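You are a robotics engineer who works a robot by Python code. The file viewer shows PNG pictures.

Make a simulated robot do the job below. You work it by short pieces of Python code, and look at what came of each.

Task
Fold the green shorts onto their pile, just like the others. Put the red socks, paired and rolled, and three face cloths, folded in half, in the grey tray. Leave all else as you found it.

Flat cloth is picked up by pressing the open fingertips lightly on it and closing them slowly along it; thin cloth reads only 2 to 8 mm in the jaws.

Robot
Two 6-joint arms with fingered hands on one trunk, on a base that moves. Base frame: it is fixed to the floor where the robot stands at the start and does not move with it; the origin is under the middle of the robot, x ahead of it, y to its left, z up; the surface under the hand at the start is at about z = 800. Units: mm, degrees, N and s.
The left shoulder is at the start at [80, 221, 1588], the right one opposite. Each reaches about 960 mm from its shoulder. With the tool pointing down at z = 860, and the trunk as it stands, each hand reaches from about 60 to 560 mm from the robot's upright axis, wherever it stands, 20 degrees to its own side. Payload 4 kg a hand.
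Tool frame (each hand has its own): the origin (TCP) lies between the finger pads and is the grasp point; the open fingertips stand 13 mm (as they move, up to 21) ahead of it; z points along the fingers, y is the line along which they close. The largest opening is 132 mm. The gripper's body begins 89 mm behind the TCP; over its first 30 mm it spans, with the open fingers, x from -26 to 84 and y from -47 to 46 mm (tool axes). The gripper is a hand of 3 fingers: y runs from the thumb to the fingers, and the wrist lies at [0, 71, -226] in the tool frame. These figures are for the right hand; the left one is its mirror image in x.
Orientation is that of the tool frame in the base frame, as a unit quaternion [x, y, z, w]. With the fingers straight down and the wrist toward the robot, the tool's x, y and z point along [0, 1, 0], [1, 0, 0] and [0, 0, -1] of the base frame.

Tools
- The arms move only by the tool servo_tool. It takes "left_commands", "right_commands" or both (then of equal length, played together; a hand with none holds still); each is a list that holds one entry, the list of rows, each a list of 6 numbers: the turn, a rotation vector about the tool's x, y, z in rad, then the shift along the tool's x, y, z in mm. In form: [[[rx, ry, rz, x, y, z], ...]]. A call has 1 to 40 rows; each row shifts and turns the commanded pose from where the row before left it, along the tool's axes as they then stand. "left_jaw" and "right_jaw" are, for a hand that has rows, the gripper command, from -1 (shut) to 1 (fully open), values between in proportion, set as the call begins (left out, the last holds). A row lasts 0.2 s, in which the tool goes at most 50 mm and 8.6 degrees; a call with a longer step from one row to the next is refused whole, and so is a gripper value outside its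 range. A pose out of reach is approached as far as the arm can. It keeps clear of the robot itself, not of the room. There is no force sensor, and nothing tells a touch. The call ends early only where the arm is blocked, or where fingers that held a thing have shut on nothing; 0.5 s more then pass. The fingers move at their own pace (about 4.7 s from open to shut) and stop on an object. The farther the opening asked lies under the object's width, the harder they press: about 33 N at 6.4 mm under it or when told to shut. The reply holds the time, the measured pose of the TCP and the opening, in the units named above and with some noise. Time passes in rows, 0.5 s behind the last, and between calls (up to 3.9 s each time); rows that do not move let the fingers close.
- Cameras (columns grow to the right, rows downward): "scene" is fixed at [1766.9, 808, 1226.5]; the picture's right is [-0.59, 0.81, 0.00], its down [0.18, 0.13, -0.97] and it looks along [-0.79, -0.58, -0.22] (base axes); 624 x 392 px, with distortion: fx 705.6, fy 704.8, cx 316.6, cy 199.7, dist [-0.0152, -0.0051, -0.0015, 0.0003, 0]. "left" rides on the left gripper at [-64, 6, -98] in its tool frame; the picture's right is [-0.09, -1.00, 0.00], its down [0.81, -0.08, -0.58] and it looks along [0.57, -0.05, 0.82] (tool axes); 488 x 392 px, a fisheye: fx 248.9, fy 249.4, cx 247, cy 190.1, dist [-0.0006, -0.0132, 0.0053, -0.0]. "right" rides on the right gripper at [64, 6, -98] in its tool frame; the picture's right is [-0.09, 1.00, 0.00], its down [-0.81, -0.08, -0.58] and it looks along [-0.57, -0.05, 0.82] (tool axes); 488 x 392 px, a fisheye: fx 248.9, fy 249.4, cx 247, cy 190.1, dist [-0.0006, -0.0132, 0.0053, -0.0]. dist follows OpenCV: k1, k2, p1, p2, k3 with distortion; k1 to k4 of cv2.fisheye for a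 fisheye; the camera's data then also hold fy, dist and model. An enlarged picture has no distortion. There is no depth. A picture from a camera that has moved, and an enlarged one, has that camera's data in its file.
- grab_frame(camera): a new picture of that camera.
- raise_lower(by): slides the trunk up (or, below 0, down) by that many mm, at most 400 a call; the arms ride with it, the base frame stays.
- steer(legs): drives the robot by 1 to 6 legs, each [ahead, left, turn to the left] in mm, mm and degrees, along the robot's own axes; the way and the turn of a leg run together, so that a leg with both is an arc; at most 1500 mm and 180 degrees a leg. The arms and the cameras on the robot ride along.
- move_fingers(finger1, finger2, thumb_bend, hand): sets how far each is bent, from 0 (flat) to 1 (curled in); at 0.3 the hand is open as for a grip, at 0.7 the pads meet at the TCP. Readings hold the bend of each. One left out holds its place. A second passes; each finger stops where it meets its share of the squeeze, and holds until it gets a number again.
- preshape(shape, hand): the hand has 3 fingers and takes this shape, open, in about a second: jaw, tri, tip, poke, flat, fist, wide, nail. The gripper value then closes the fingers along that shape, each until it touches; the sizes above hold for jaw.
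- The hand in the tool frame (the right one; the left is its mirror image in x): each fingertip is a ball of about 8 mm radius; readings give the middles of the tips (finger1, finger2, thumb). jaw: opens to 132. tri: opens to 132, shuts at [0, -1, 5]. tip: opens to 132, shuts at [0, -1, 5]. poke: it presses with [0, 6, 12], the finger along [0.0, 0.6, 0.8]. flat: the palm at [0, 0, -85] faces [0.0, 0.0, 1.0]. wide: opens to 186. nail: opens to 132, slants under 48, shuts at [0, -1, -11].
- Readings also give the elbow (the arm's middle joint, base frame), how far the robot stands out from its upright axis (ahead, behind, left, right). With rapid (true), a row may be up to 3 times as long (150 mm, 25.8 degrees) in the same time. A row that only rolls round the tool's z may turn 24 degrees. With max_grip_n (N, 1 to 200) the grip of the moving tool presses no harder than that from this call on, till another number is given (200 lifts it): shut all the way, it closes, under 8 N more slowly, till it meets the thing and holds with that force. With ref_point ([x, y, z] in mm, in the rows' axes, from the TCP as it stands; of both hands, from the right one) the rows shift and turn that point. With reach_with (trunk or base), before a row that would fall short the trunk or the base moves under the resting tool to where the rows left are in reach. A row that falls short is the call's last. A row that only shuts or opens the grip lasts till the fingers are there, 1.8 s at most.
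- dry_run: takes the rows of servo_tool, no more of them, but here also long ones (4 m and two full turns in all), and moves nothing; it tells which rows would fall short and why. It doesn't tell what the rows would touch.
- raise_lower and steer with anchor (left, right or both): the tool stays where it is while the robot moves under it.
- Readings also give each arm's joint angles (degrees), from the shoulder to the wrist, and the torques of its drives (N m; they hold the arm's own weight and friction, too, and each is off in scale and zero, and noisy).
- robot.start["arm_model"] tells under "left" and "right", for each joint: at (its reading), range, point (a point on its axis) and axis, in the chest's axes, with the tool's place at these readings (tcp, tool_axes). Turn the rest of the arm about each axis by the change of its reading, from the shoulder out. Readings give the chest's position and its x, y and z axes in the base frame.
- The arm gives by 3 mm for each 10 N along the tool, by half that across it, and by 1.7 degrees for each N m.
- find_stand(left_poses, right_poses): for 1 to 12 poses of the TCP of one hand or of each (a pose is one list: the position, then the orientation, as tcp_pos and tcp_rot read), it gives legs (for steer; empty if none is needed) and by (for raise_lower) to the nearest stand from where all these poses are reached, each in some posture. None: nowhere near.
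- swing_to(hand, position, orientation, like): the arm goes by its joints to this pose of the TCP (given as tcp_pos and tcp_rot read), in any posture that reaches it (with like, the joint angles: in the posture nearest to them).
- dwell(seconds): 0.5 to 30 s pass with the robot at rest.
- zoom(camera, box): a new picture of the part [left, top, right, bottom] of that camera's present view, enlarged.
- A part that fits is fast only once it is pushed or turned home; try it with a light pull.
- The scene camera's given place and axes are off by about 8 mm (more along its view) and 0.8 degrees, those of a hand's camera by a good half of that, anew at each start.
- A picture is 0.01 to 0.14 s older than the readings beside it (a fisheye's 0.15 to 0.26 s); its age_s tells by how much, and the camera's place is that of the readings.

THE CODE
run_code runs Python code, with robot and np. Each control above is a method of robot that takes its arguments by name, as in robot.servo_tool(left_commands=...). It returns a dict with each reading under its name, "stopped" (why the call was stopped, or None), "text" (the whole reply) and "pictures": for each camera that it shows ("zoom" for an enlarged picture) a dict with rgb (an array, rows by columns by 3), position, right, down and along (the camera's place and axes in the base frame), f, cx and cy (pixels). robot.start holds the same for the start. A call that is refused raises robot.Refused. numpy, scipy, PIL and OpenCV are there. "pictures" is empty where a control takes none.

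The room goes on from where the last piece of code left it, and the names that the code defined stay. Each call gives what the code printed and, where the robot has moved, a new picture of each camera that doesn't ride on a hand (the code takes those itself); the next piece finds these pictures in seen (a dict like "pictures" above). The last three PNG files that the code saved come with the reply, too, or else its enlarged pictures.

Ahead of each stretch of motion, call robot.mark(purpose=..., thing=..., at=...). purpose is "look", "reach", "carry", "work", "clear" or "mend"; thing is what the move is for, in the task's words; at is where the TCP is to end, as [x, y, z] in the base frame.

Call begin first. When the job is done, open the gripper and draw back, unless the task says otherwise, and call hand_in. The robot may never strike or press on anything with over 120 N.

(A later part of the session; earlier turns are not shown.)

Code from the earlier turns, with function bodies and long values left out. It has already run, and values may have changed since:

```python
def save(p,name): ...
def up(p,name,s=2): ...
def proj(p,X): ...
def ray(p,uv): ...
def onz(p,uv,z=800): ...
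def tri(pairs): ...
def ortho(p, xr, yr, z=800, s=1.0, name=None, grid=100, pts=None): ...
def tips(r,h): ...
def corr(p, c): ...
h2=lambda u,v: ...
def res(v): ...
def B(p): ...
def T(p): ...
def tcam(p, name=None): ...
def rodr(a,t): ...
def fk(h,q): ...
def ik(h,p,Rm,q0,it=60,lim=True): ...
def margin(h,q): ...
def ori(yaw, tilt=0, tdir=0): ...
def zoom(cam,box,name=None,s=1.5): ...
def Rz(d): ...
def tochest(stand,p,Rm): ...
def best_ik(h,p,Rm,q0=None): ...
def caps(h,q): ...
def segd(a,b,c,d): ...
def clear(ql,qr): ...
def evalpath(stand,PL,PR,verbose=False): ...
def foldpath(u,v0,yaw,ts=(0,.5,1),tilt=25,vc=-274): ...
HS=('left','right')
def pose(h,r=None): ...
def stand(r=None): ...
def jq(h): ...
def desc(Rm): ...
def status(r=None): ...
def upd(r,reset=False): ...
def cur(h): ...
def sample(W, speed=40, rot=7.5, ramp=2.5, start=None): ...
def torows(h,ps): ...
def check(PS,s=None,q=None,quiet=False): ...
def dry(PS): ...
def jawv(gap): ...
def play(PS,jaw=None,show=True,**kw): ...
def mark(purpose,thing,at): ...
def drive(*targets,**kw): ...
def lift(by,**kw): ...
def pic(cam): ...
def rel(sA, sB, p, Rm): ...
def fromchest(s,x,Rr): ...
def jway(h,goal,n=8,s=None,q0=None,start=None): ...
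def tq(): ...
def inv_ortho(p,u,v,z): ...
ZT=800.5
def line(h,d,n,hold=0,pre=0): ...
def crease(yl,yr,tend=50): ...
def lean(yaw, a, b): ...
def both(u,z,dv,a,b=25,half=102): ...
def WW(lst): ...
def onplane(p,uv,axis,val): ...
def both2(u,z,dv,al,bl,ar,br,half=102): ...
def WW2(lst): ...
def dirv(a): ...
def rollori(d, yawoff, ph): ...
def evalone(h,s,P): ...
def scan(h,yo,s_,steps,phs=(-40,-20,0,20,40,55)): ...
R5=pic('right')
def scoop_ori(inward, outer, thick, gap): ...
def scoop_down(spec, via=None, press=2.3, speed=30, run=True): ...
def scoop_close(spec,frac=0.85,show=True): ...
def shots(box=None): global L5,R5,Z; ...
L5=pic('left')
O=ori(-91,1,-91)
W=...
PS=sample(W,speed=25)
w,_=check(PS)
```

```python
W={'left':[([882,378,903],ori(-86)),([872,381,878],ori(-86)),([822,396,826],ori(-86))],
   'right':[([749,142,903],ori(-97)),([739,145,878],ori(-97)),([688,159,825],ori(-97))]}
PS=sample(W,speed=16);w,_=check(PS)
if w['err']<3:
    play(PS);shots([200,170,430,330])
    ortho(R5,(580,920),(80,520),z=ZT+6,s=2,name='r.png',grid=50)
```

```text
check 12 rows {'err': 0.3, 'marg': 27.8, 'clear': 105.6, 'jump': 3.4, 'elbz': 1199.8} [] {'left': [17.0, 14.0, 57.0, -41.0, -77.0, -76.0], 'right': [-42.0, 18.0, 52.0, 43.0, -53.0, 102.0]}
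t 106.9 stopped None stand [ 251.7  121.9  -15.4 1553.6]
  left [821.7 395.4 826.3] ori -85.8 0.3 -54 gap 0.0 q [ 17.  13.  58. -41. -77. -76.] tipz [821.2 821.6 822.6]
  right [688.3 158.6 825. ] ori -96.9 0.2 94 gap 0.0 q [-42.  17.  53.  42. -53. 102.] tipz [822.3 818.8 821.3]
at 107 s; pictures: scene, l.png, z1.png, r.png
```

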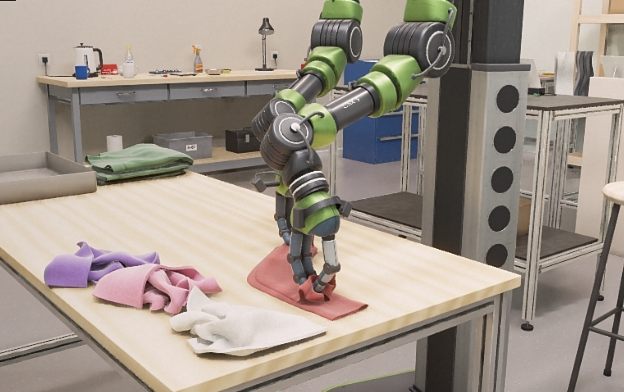

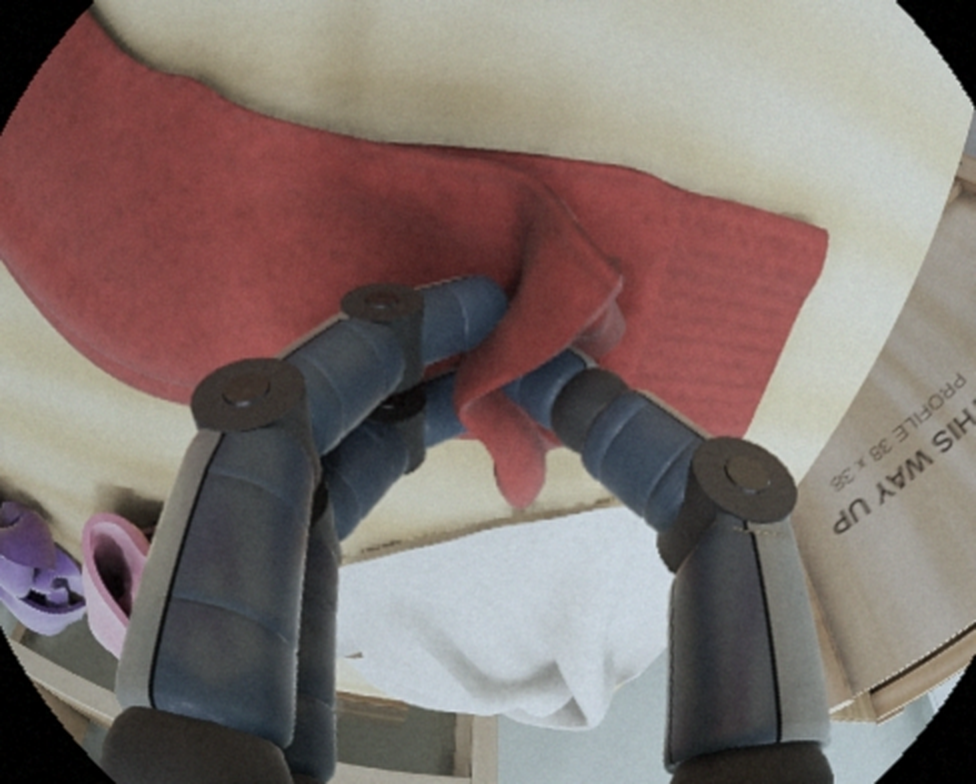

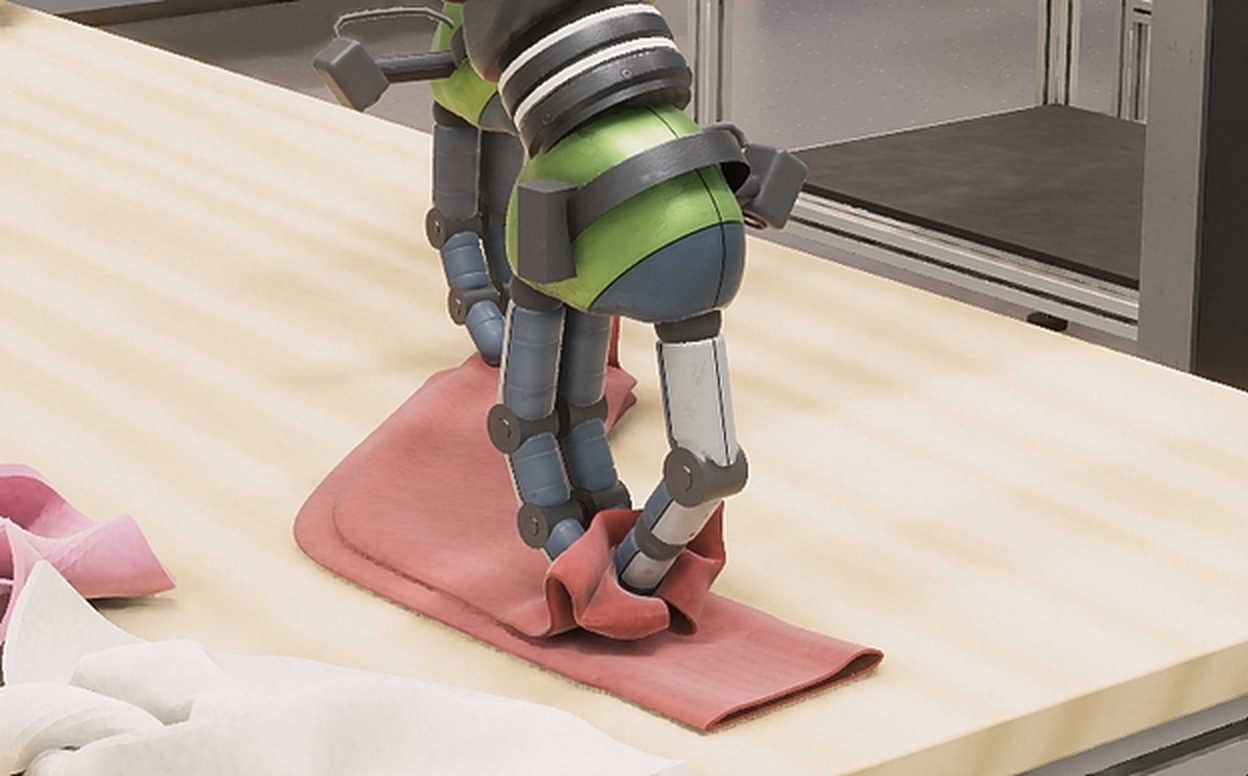

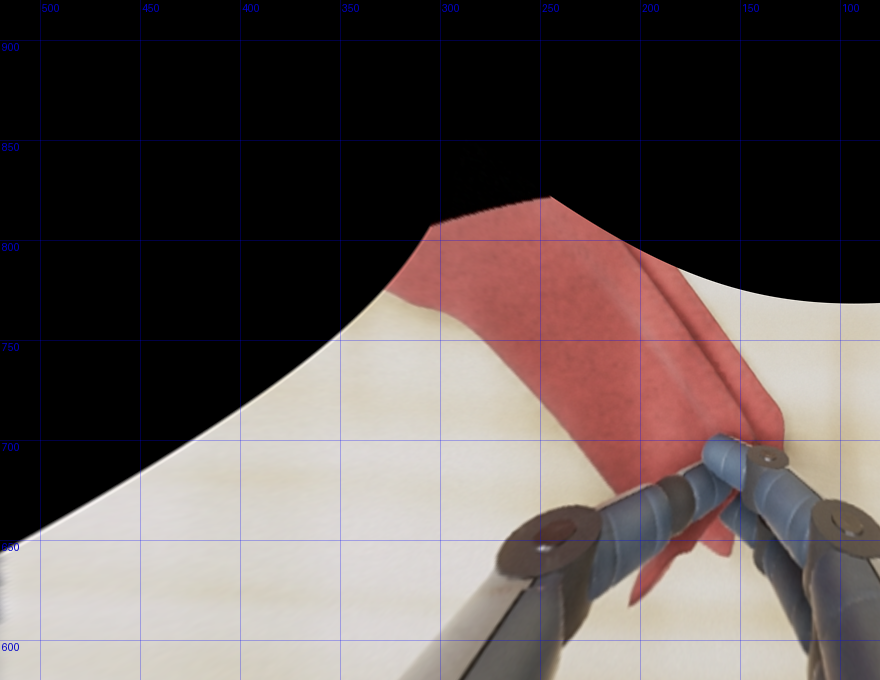

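```python
mark('clear','red socks',[700,180,1000])
pl,Rl=cur('left');pr,Rr=cur('right')
PS={'left':[(np.array([823,396,820.5]),Rl)]+[(np.array([823,396+2.6*i,820.5]),Rl) for i in range(1,11)],
    'right':[(pr+[0,-1.5*i,0.6*i],Rr) for i in range(0,11)]}
W={'left':[([823,428,850],Rl),([790,340,960],ori(-105)),([690,170,990],ori(-144))],
   'right':[([686,138,865],Rr),([670,0,980],ori(-97,8,0)),([630,-230,1060],ori(-100,15,0))]}
PS2=sample(W,speed=40,start={h:PS[h][-1] for h in HS})
PS={h:PS[h]+PS2[h] for h in HS};w,_=check(PS);d=dry(PS)
if w['err']<3 and 'every row' in d['text']:
    play(PS,jaw={'left':56,'right':44})
    mark('reach','red socks',[680,165,815])
    lift(-88)
    shots([200,170,430,330])
    ortho(L5,(580,920),(60,520),z=ZT+6,s=2,name='r.png',grid=50)
```

```text
check 26 rows {'err': 0.2, 'marg': 4.1, 'clear': 119.8, 'jump': 10.7, 'elbz': 1176.9} [] {'left': [-22.0, -11.0, 113.0, -38.0, -89.0, -111.0], 'right': [18.0, -4.0, 116.0, 48.0, -111.0, 80.0]}
dry: every row is in reach
left fingertips at the last pose, as now bent (base frame): [[699.0, -10.0, 985.0], [709.0, -32.0, 985.0], [717.0, -16.0, 986.0]]
right fingertips at the last pose, as now bent (base frame): [[559.0, -393.0, 1060.0], [535.0, -390.0, 1051.0], [549.0, -386.0, 1057.0]]
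t 113.3 stopped None stand [ 251.7  121.9  -15.4 1553.6]
  left [689.2 168.4 990.1] ori -143.9 0.1 71 gap 57.0 q [ -22.  -12.  114.  -38.  -89. -111.] tipz [985.6 985.1 985.6]
  right [ 630.1 -231.5 1060. ] ori -100.1 14.8 1 gap 44.0 q [  18.   -4.  117.   49. -111.   81.] tipz [1056.7 1051.1 1058.1]
t 114.9 stopped None stand [ 251.7  121.9  -15.4 1465.3]
  left [689.7 168.9 903.3] ori -143.9 0.2 26 gap 57.0 q [ -22.  -12.  114.  -38.  -89. -111.] tipz [898.7 898.3 898.8]
  right [ 630.5 -230.9  972.9] ori -100.1 14.8 1 gap 44.0 q [  17.   -4.  117.   49. -111.   81.] tipz [969.6 964.  971. ]
at 115 s; pictures: scene, l.png, z1.png, r.png
```

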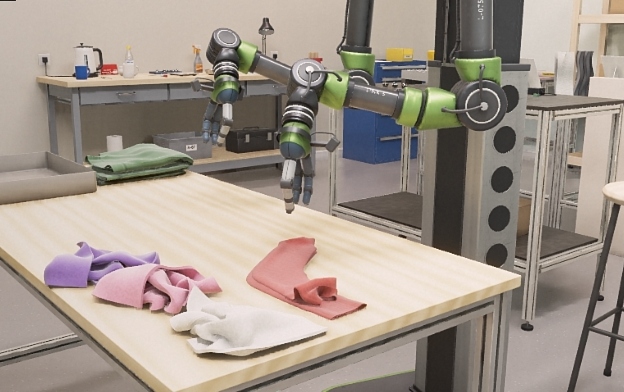

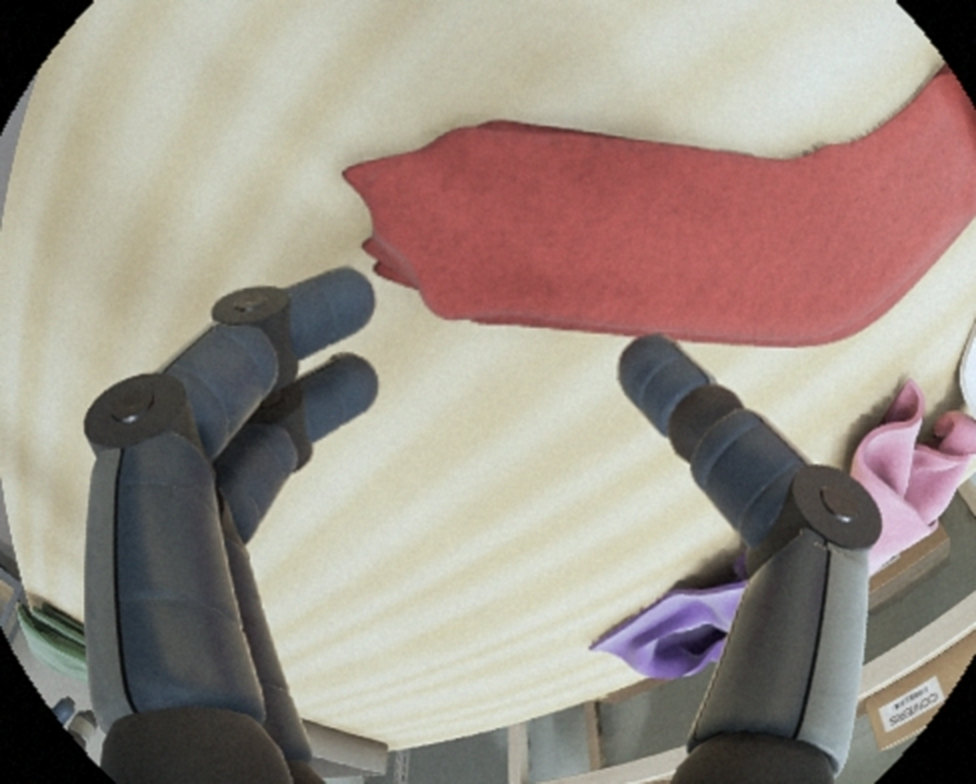

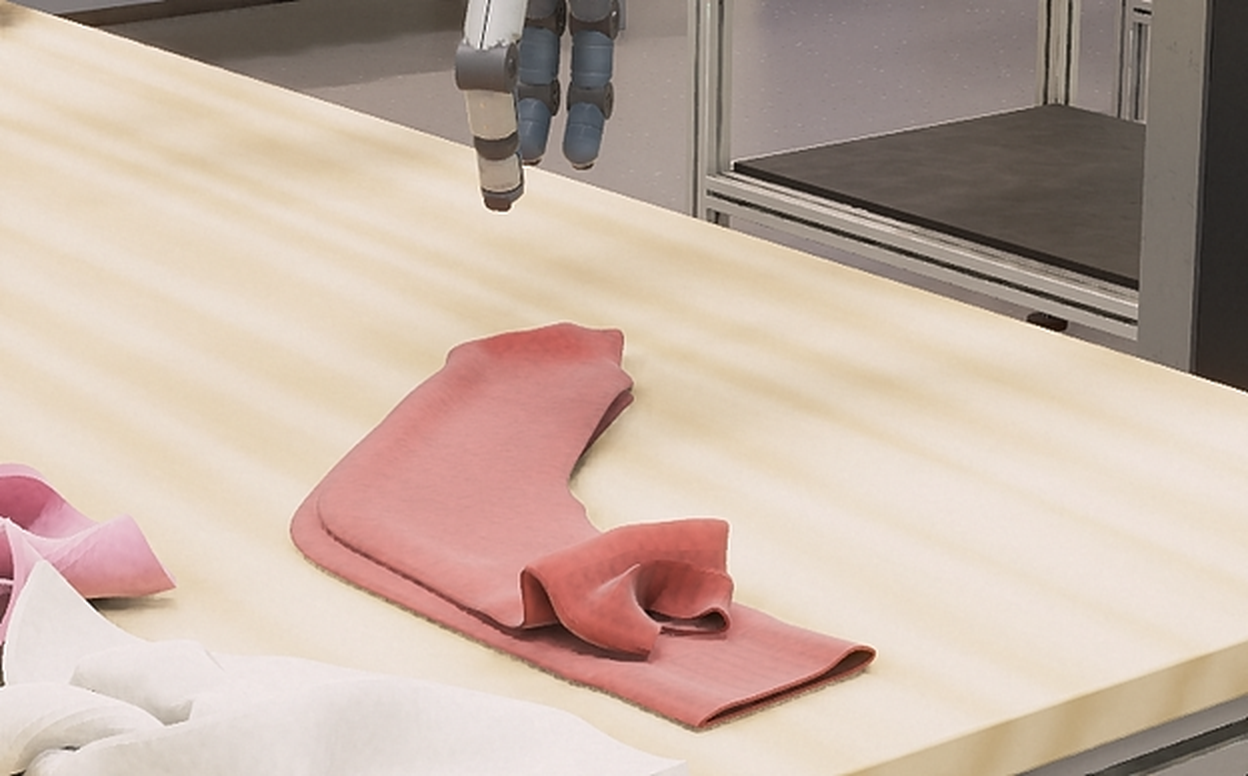

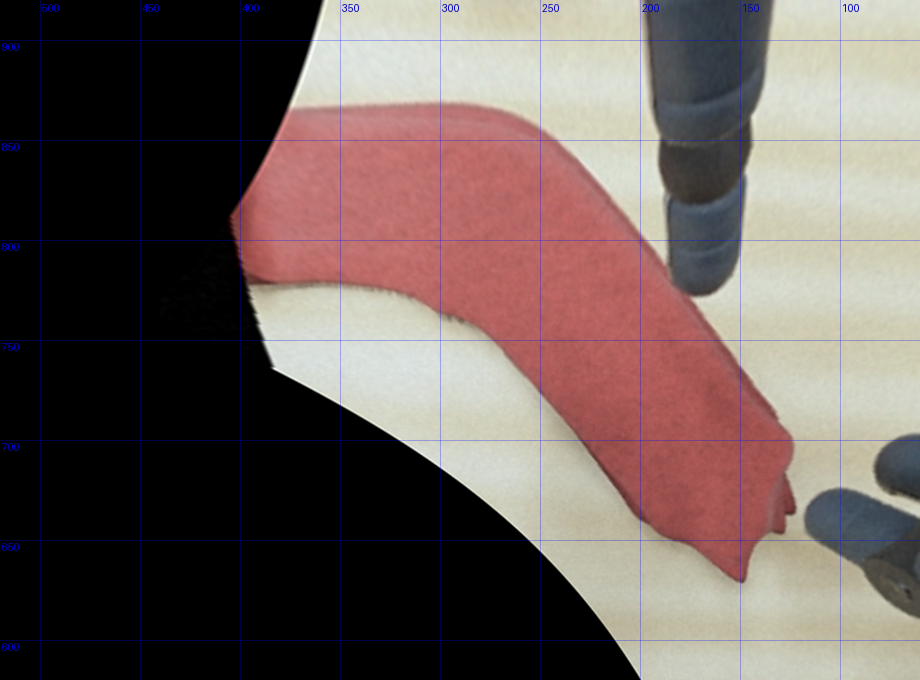

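```python
spec={'left':((655,143),37,'fingers',4.5,50,12)}
if scoop_down(spec,press=2.8):
    tq();scoop_close(spec);shots([230,190,380,300])
```

```text
check 9 rows {'err': 0.1, 'marg': 25.6, 'clear': 232.6, 'jump': 4.4, 'elbz': 1090.2} [] {'left': [-28.0, -12.0, 98.0, -43.0, -81.0, -95.0]}
t 117.2 stopped None stand [ 251.7  121.9  -15.3 1465.6]
  left [670.9 155.  815.9] ori -143.2 2.6 37 gap 50.0 q [-28. -12. 100. -42. -81. -96.] tipz [808.9 809.8 813.6]
  right [ 629.4 -230.7  972.3] ori -100.1 14.8 1 gap 44.0 q [  17.   -4.  117.   49. -111.   81.] tipz [969.  963.3 970.4]
   left tq [0.9  0.82 2.12 0.12 0.26 0.43] tips [[-12.6, 33.7, 5.5], [12.0, 32.6, 4.6], [-0.7, -34.0, 3.9]] bend [0.55, 0.56, 0.55]
   right tq [-0.09  6.49  8.81  0.68  0.11 -0.04] tips [[12.0, 29.7, 5.0], [-12.1, 29.9, 4.6], [0.9, -31.3, 3.8]] bend [0.57, 0.57, 0.57]
t 120.2 stopped None stand [ 251.7  121.9  -15.4 1465.4]
  left [688.8 167.6 814.7] ori -143.2 2.6 39 gap 10.4 q [-24. -11.  99. -42. -79. -99.] tipz [808.7 813.4 814.8]
  right [ 630.1 -230.8  972.2] ori -100.1 14.8 1 gap 44.0 q [  17.   -4.  117.   49. -111.   81.] tipz [968.9 963.2 970.3]
at 120 s; pictures: scene, l.png, r.png, z1.png
```

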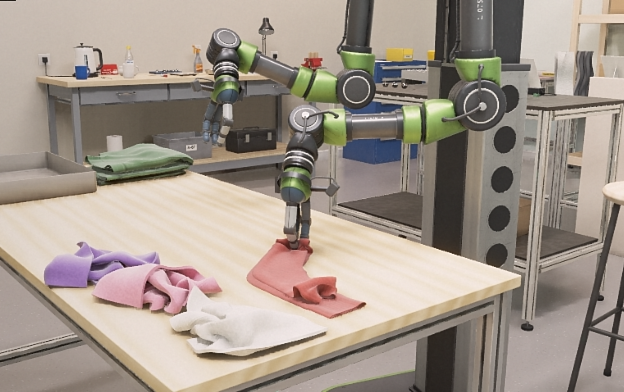

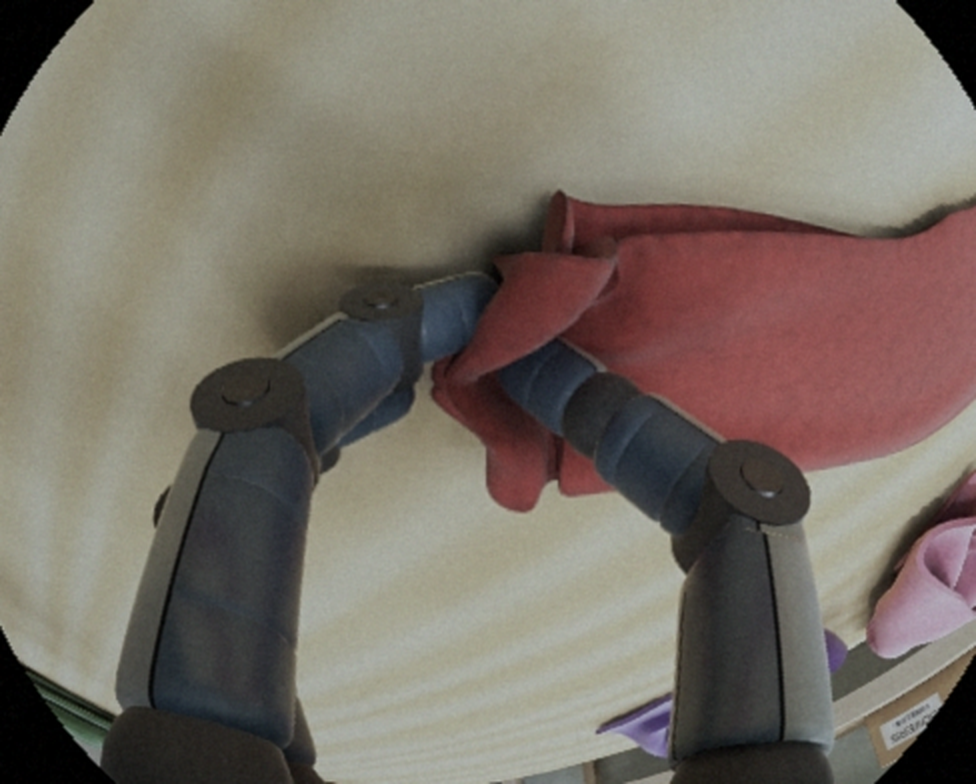

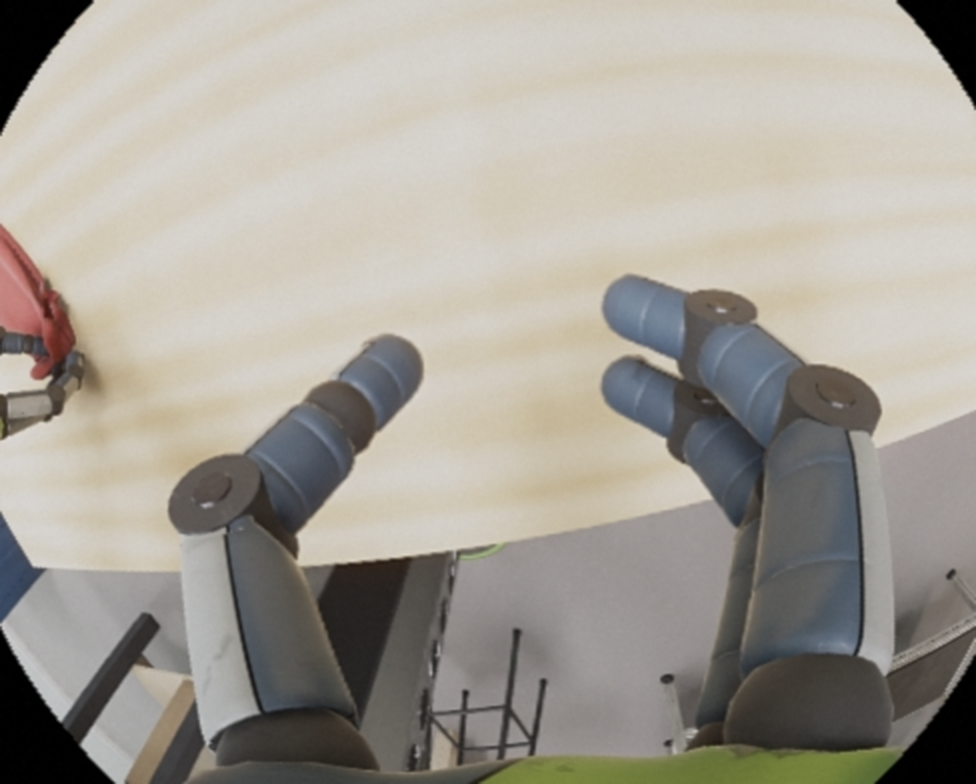

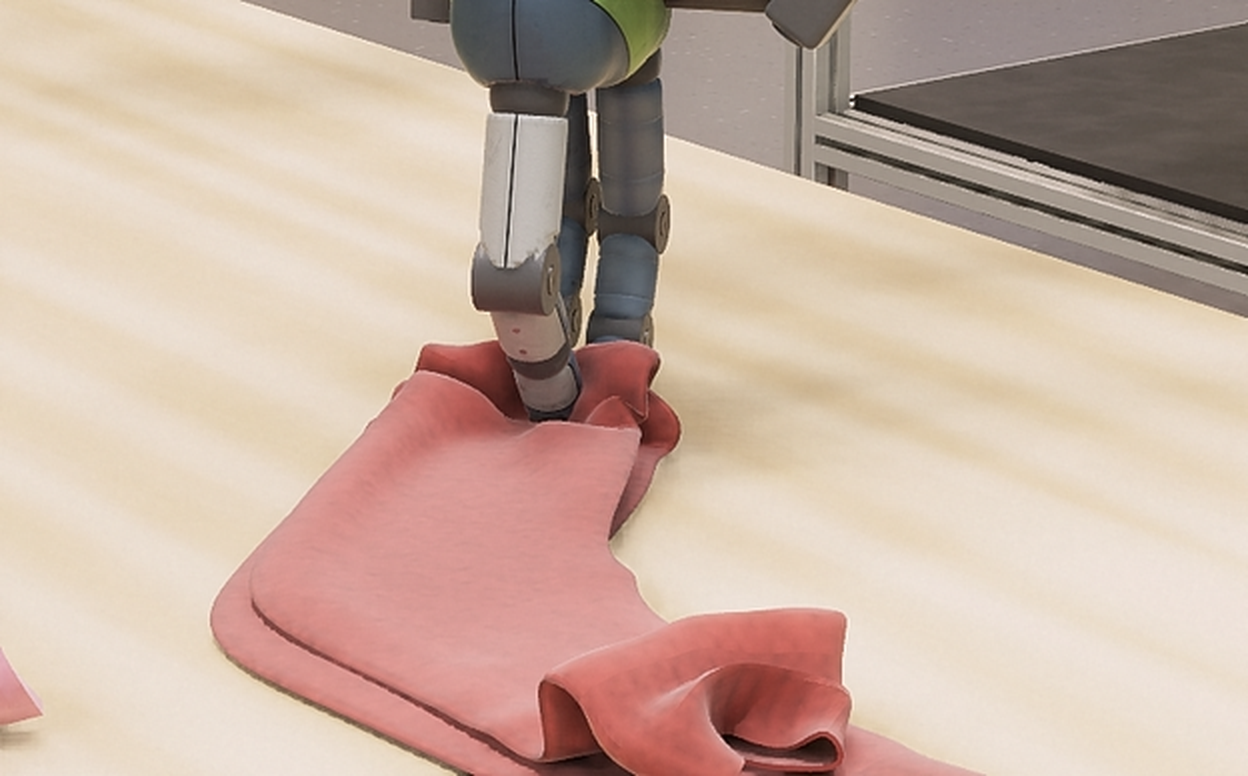

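```python
mark('work','red socks',[728,197,838])
d_=37;p0,_=cur('left');dv=dirv(d_)
W={'left':[([*(p0+dv*6)[:2],836],rollori(d_,180,15)),([*(p0+dv*26)[:2],850],rollori(d_,180,42)),([*(p0+dv*52)[:2],838],rollori(d_,180,66))]}
PS=sample(W,speed=14,rot=7.5);w,_=check(PS)
if w['err']<3:
    play(PS);shots([230,190,380,300])
```

```text
check 12 rows {'err': 0.0, 'marg': 19.5, 'clear': 255.2, 'jump': 10.2, 'elbz': 1088.7} [] {'left': [14.0, 21.0, 53.0, 16.0, -94.0, -144.0]}
t 124.2 stopped None stand [ 251.7  121.9  -15.4 1465.4]
  left [730.4 200.5 835.7] ori -142.9 66.1 -143 gap 3.7 q [  15.   20.   54.   16.  -94. -144.] tipz [842.7 848.1 836.1]
  right [ 630.4 -230.3  972.3] ori -100.1 14.8 1 gap 44.0 q [  18.   -4.  117.   49. -111.   81.] tipz [969.  963.4 970.4]
at 124 s; pictures: scene, l.png, r.png, z1.png
```

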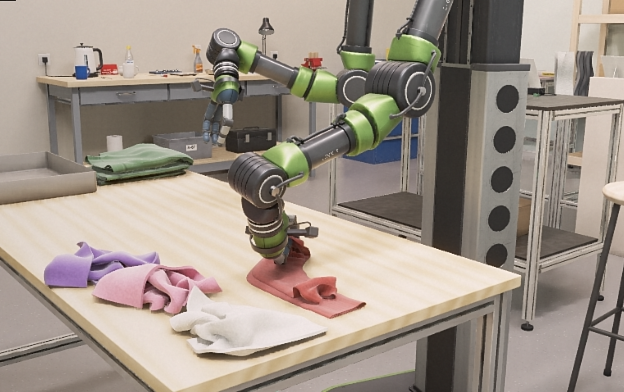

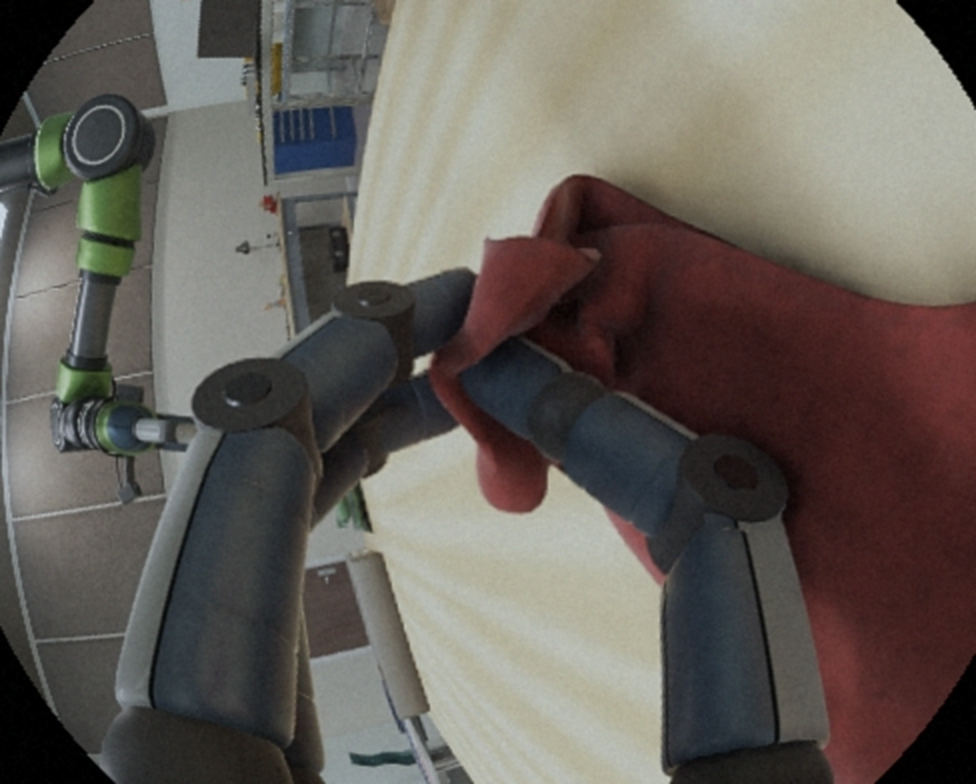

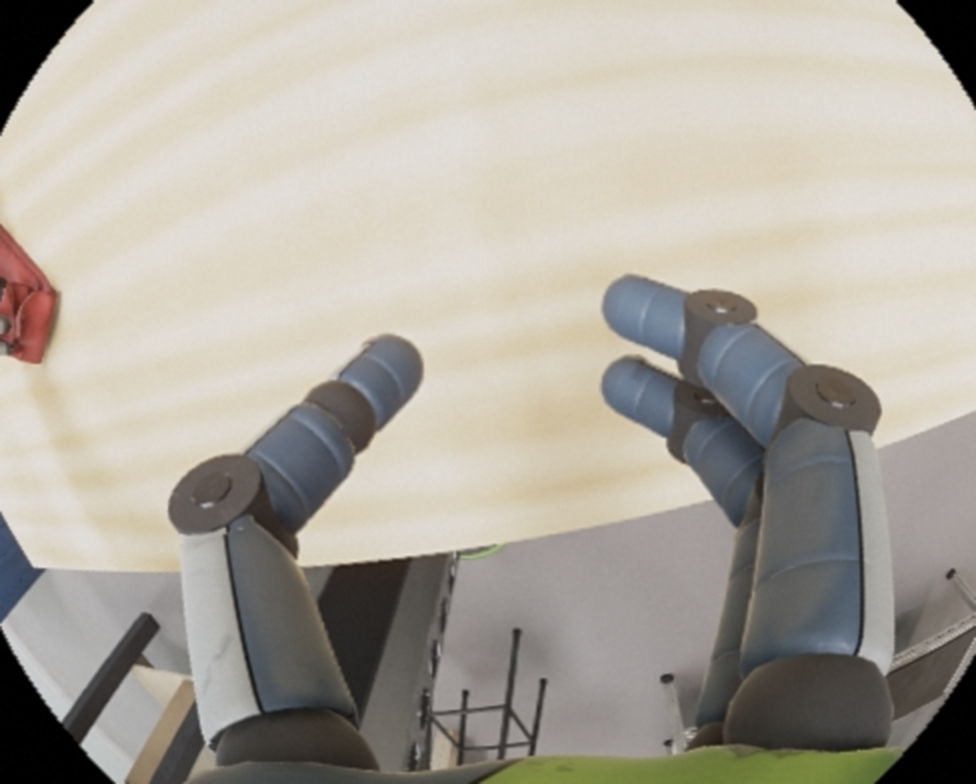

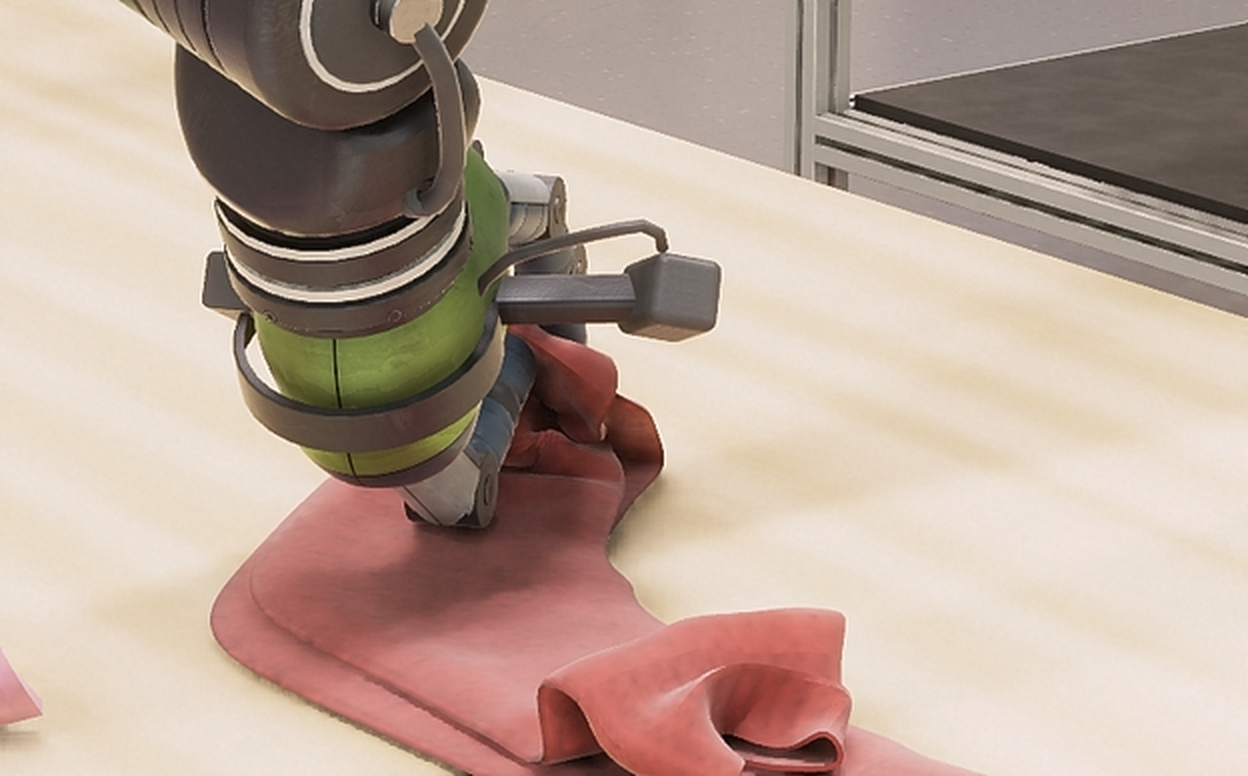

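```python
p0,_=cur('left')
W={'left':[([*(p0+dv*4)[:2],844],rollori(d_,180,58)),([*(p0+dv*30)[:2],838],rollori(d_,180,42))]}
PS=sample(W,speed=6,rot=4,ramp=1);play(PS,jaw={'left':22},show=False)
p0,_=cur('left')
W={'left':[([*(p0+dv*4)[:2],862],rollori(d_,180,25)),([*(p0-dv*25)[:2],885],rollori(d_,180,-10))]}
PS=sample(W,speed=14);check(PS);play(PS,jaw={'left':72})
shots([250,205,380,300]);ortho(L5,(620,900),(80,400),z=ZT+20,s=2.5,name='r.png',grid=25);
```

```text
check 10 rows {'err': 0.2, 'marg': 25.8, 'clear': 265.8, 'jump': 7.5, 'elbz': 1088.7} [] {'left': [-19.0, -10.0, 107.0, -47.0, -81.0, -108.0]}
t 128.7 stopped None stand [ 251.7  121.9  -15.3 1465.4]
  left [734.2 203.6 882.8] ori -143.0 10.2 36 gap 71.4 q [ -18.  -11.  108.  -47.  -80. -108.] tipz [870.5 870.3 886.6]
  right [ 630.4 -230.6  972.2] ori -100.1 14.8 1 gap 44.0 q [  17.   -4.  117.   49. -111.   81.] tipz [968.9 963.3 970.3]
at 129 s; pictures: scene, l.png, z1.png, r.png
```

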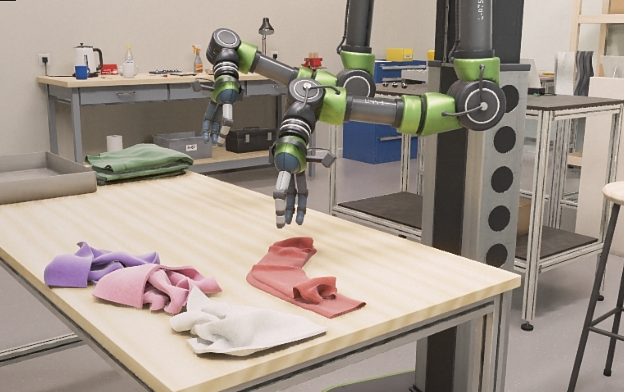

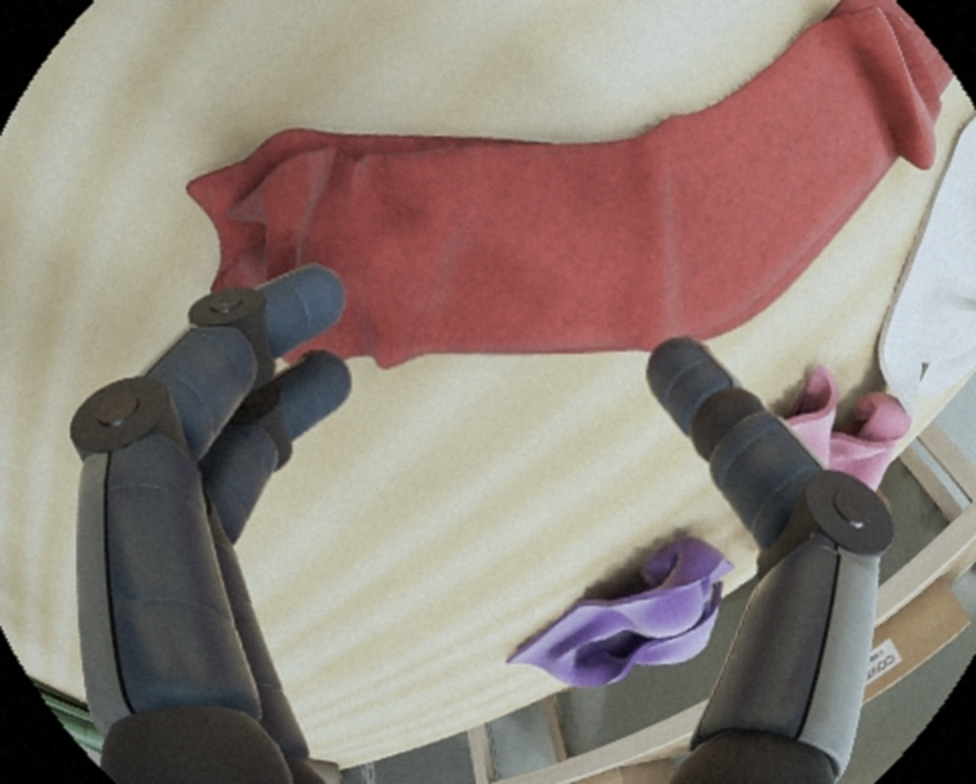

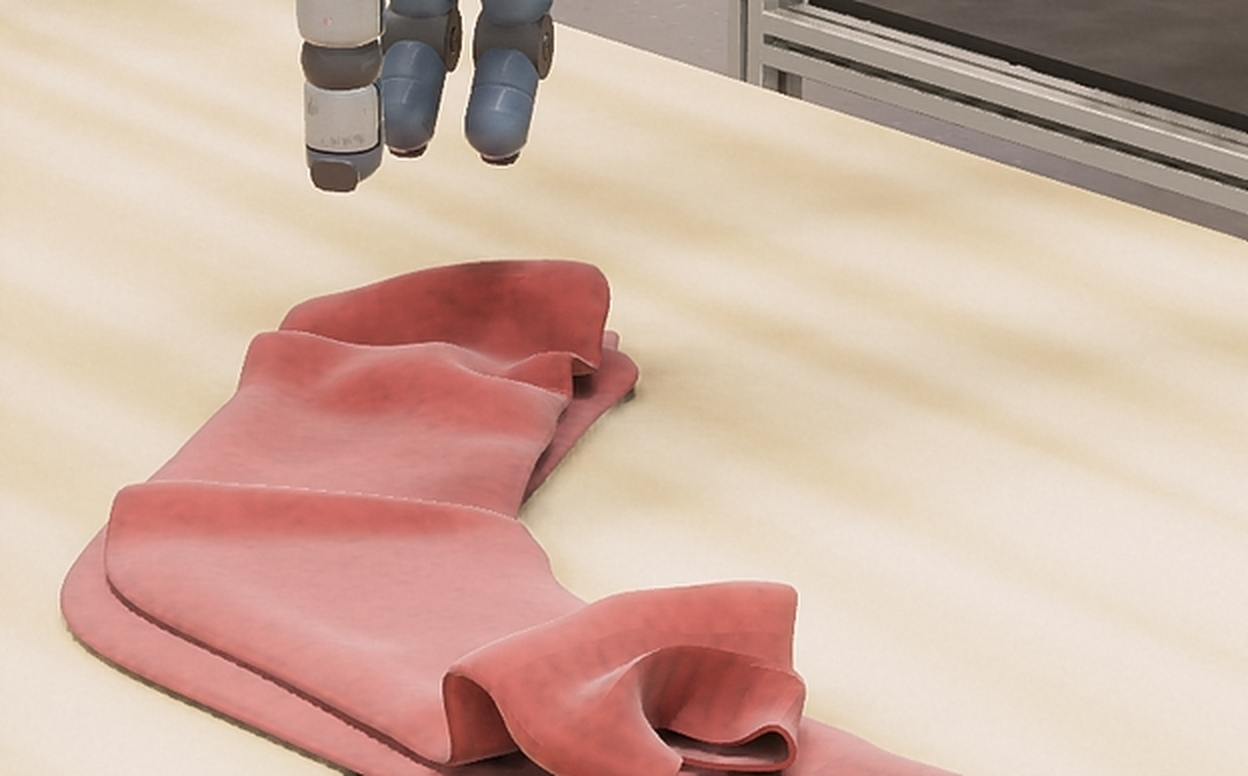

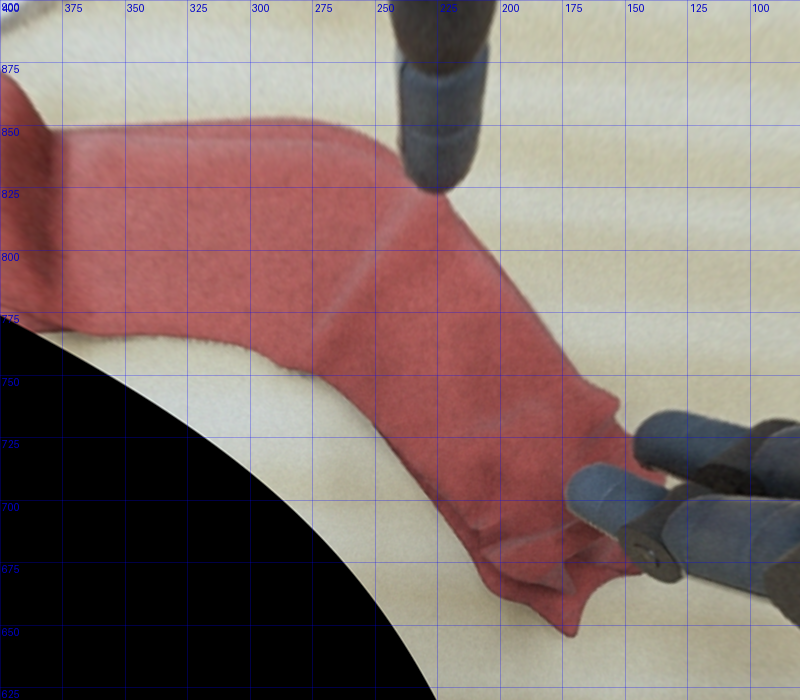

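```python
print(onz(L5,[h2(190,187),h2(218,255),h2(295,130),h2(290,355)],803))
print(onz(L5,[h2(310,210),h2(330,150)],825),onz(L5,[h2(365,250),h2(385,365)],815),onz(L5,[h2(660,150),h2(678,335)],815))
zoom('left',[80,50,260,200],'z1.png',2);R5=pic('right');zoom('right',[0,120,80,200],'z2.png',1.5);
```

```text
[[642.8 164.  803. ]
 [665.4 147.2 803. ]
 [664.8 201.8 803. ]
 [711.3 125.8 803. ]]
[[685.1 188.8 825. ]
 [679.1 207.5 825. ]] [[708.7 184.7 815. ]
 [741.7 151.2 815. ]] [[762.6 278.3 815. ]
 [831.4 235.2 815. ]]
at 129 s; pictures: z1.png, z2.png
```

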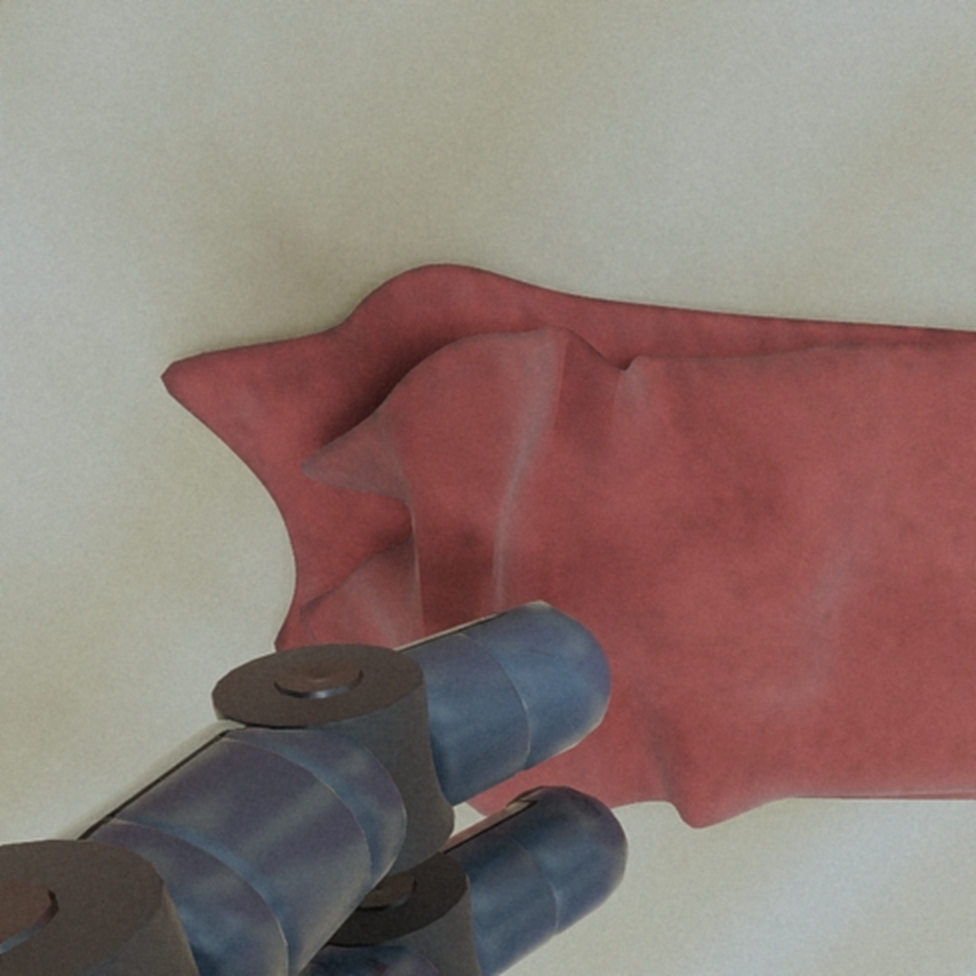

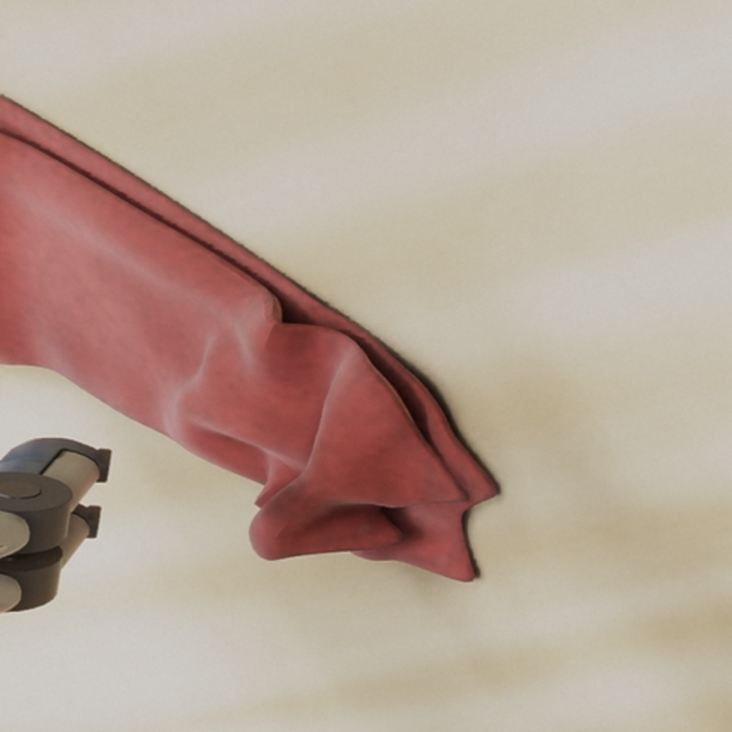

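```python
mark('mend','red socks',[715,185,815])
spec={'left':((665,149),37,'fingers',3.5,60,0)}
if scoop_down(spec,press=2.0):
    tq();scoop_close(spec,frac=0.8);shots();zoom('right',[0,110,80,190],'r.png',1.5);zoom('scene',[250,205,380,300],'z1.png',1.5)
```

```text
check 9 rows {'err': 0.2, 'marg': 30.6, 'clear': 249.0, 'jump': 3.0, 'elbz': 1089.7} [] {'left': [-22.0, -10.0, 98.0, -41.0, -78.0, -100.0]}
t 130.9 stopped None stand [ 251.7  122.   -15.3 1465.7]
  left [695.  172.4 816.2] ori -143.1 1.1 34 gap 59.9 q [ -21.  -11.   99.  -40.  -78. -101.] tipz [810.3 810.5 812.9]
  right [ 629.2 -230.6  972.4] ori -100.1 14.9 1 gap 44.0 q [  17.   -4.  117.   48. -111.   81.] tipz [969.2 963.4 970.5]
   left tq [0.56 1.65 0.92 0.25 0.48 0.53] tips [[-12.2, 37.2, 5.1], [11.8, 38.0, 5.0], [0.4, -39.2, 4.1]] bend [0.52, 0.52, 0.52]
   right tq [-0.35  6.59  8.57  0.63  0.16 -0.07] tips [[12.0, 29.7, 5.0], [-12.1, 29.9, 4.6], [0.9, -31.3, 3.8]] bend [0.57, 0.57, 0.57]
t 134.1 stopped None stand [ 251.7  121.9  -15.4 1465.4]
  left [715.1 185.9 813.8] ori -142.9 1.2 38 gap 17.0 q [ -17.  -10.   97.  -40.  -75. -104.] tipz [810.3 812.7 813.8]
  right [ 629.9 -231.   972.2] ori -100.1 14.8 1 gap 44.0 q [  17.   -4.  117.   49. -111.   81.] tipz [968.9 963.2 970.3]
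at 134 s; pictures: scene, l.png, r.png, z1.png
```

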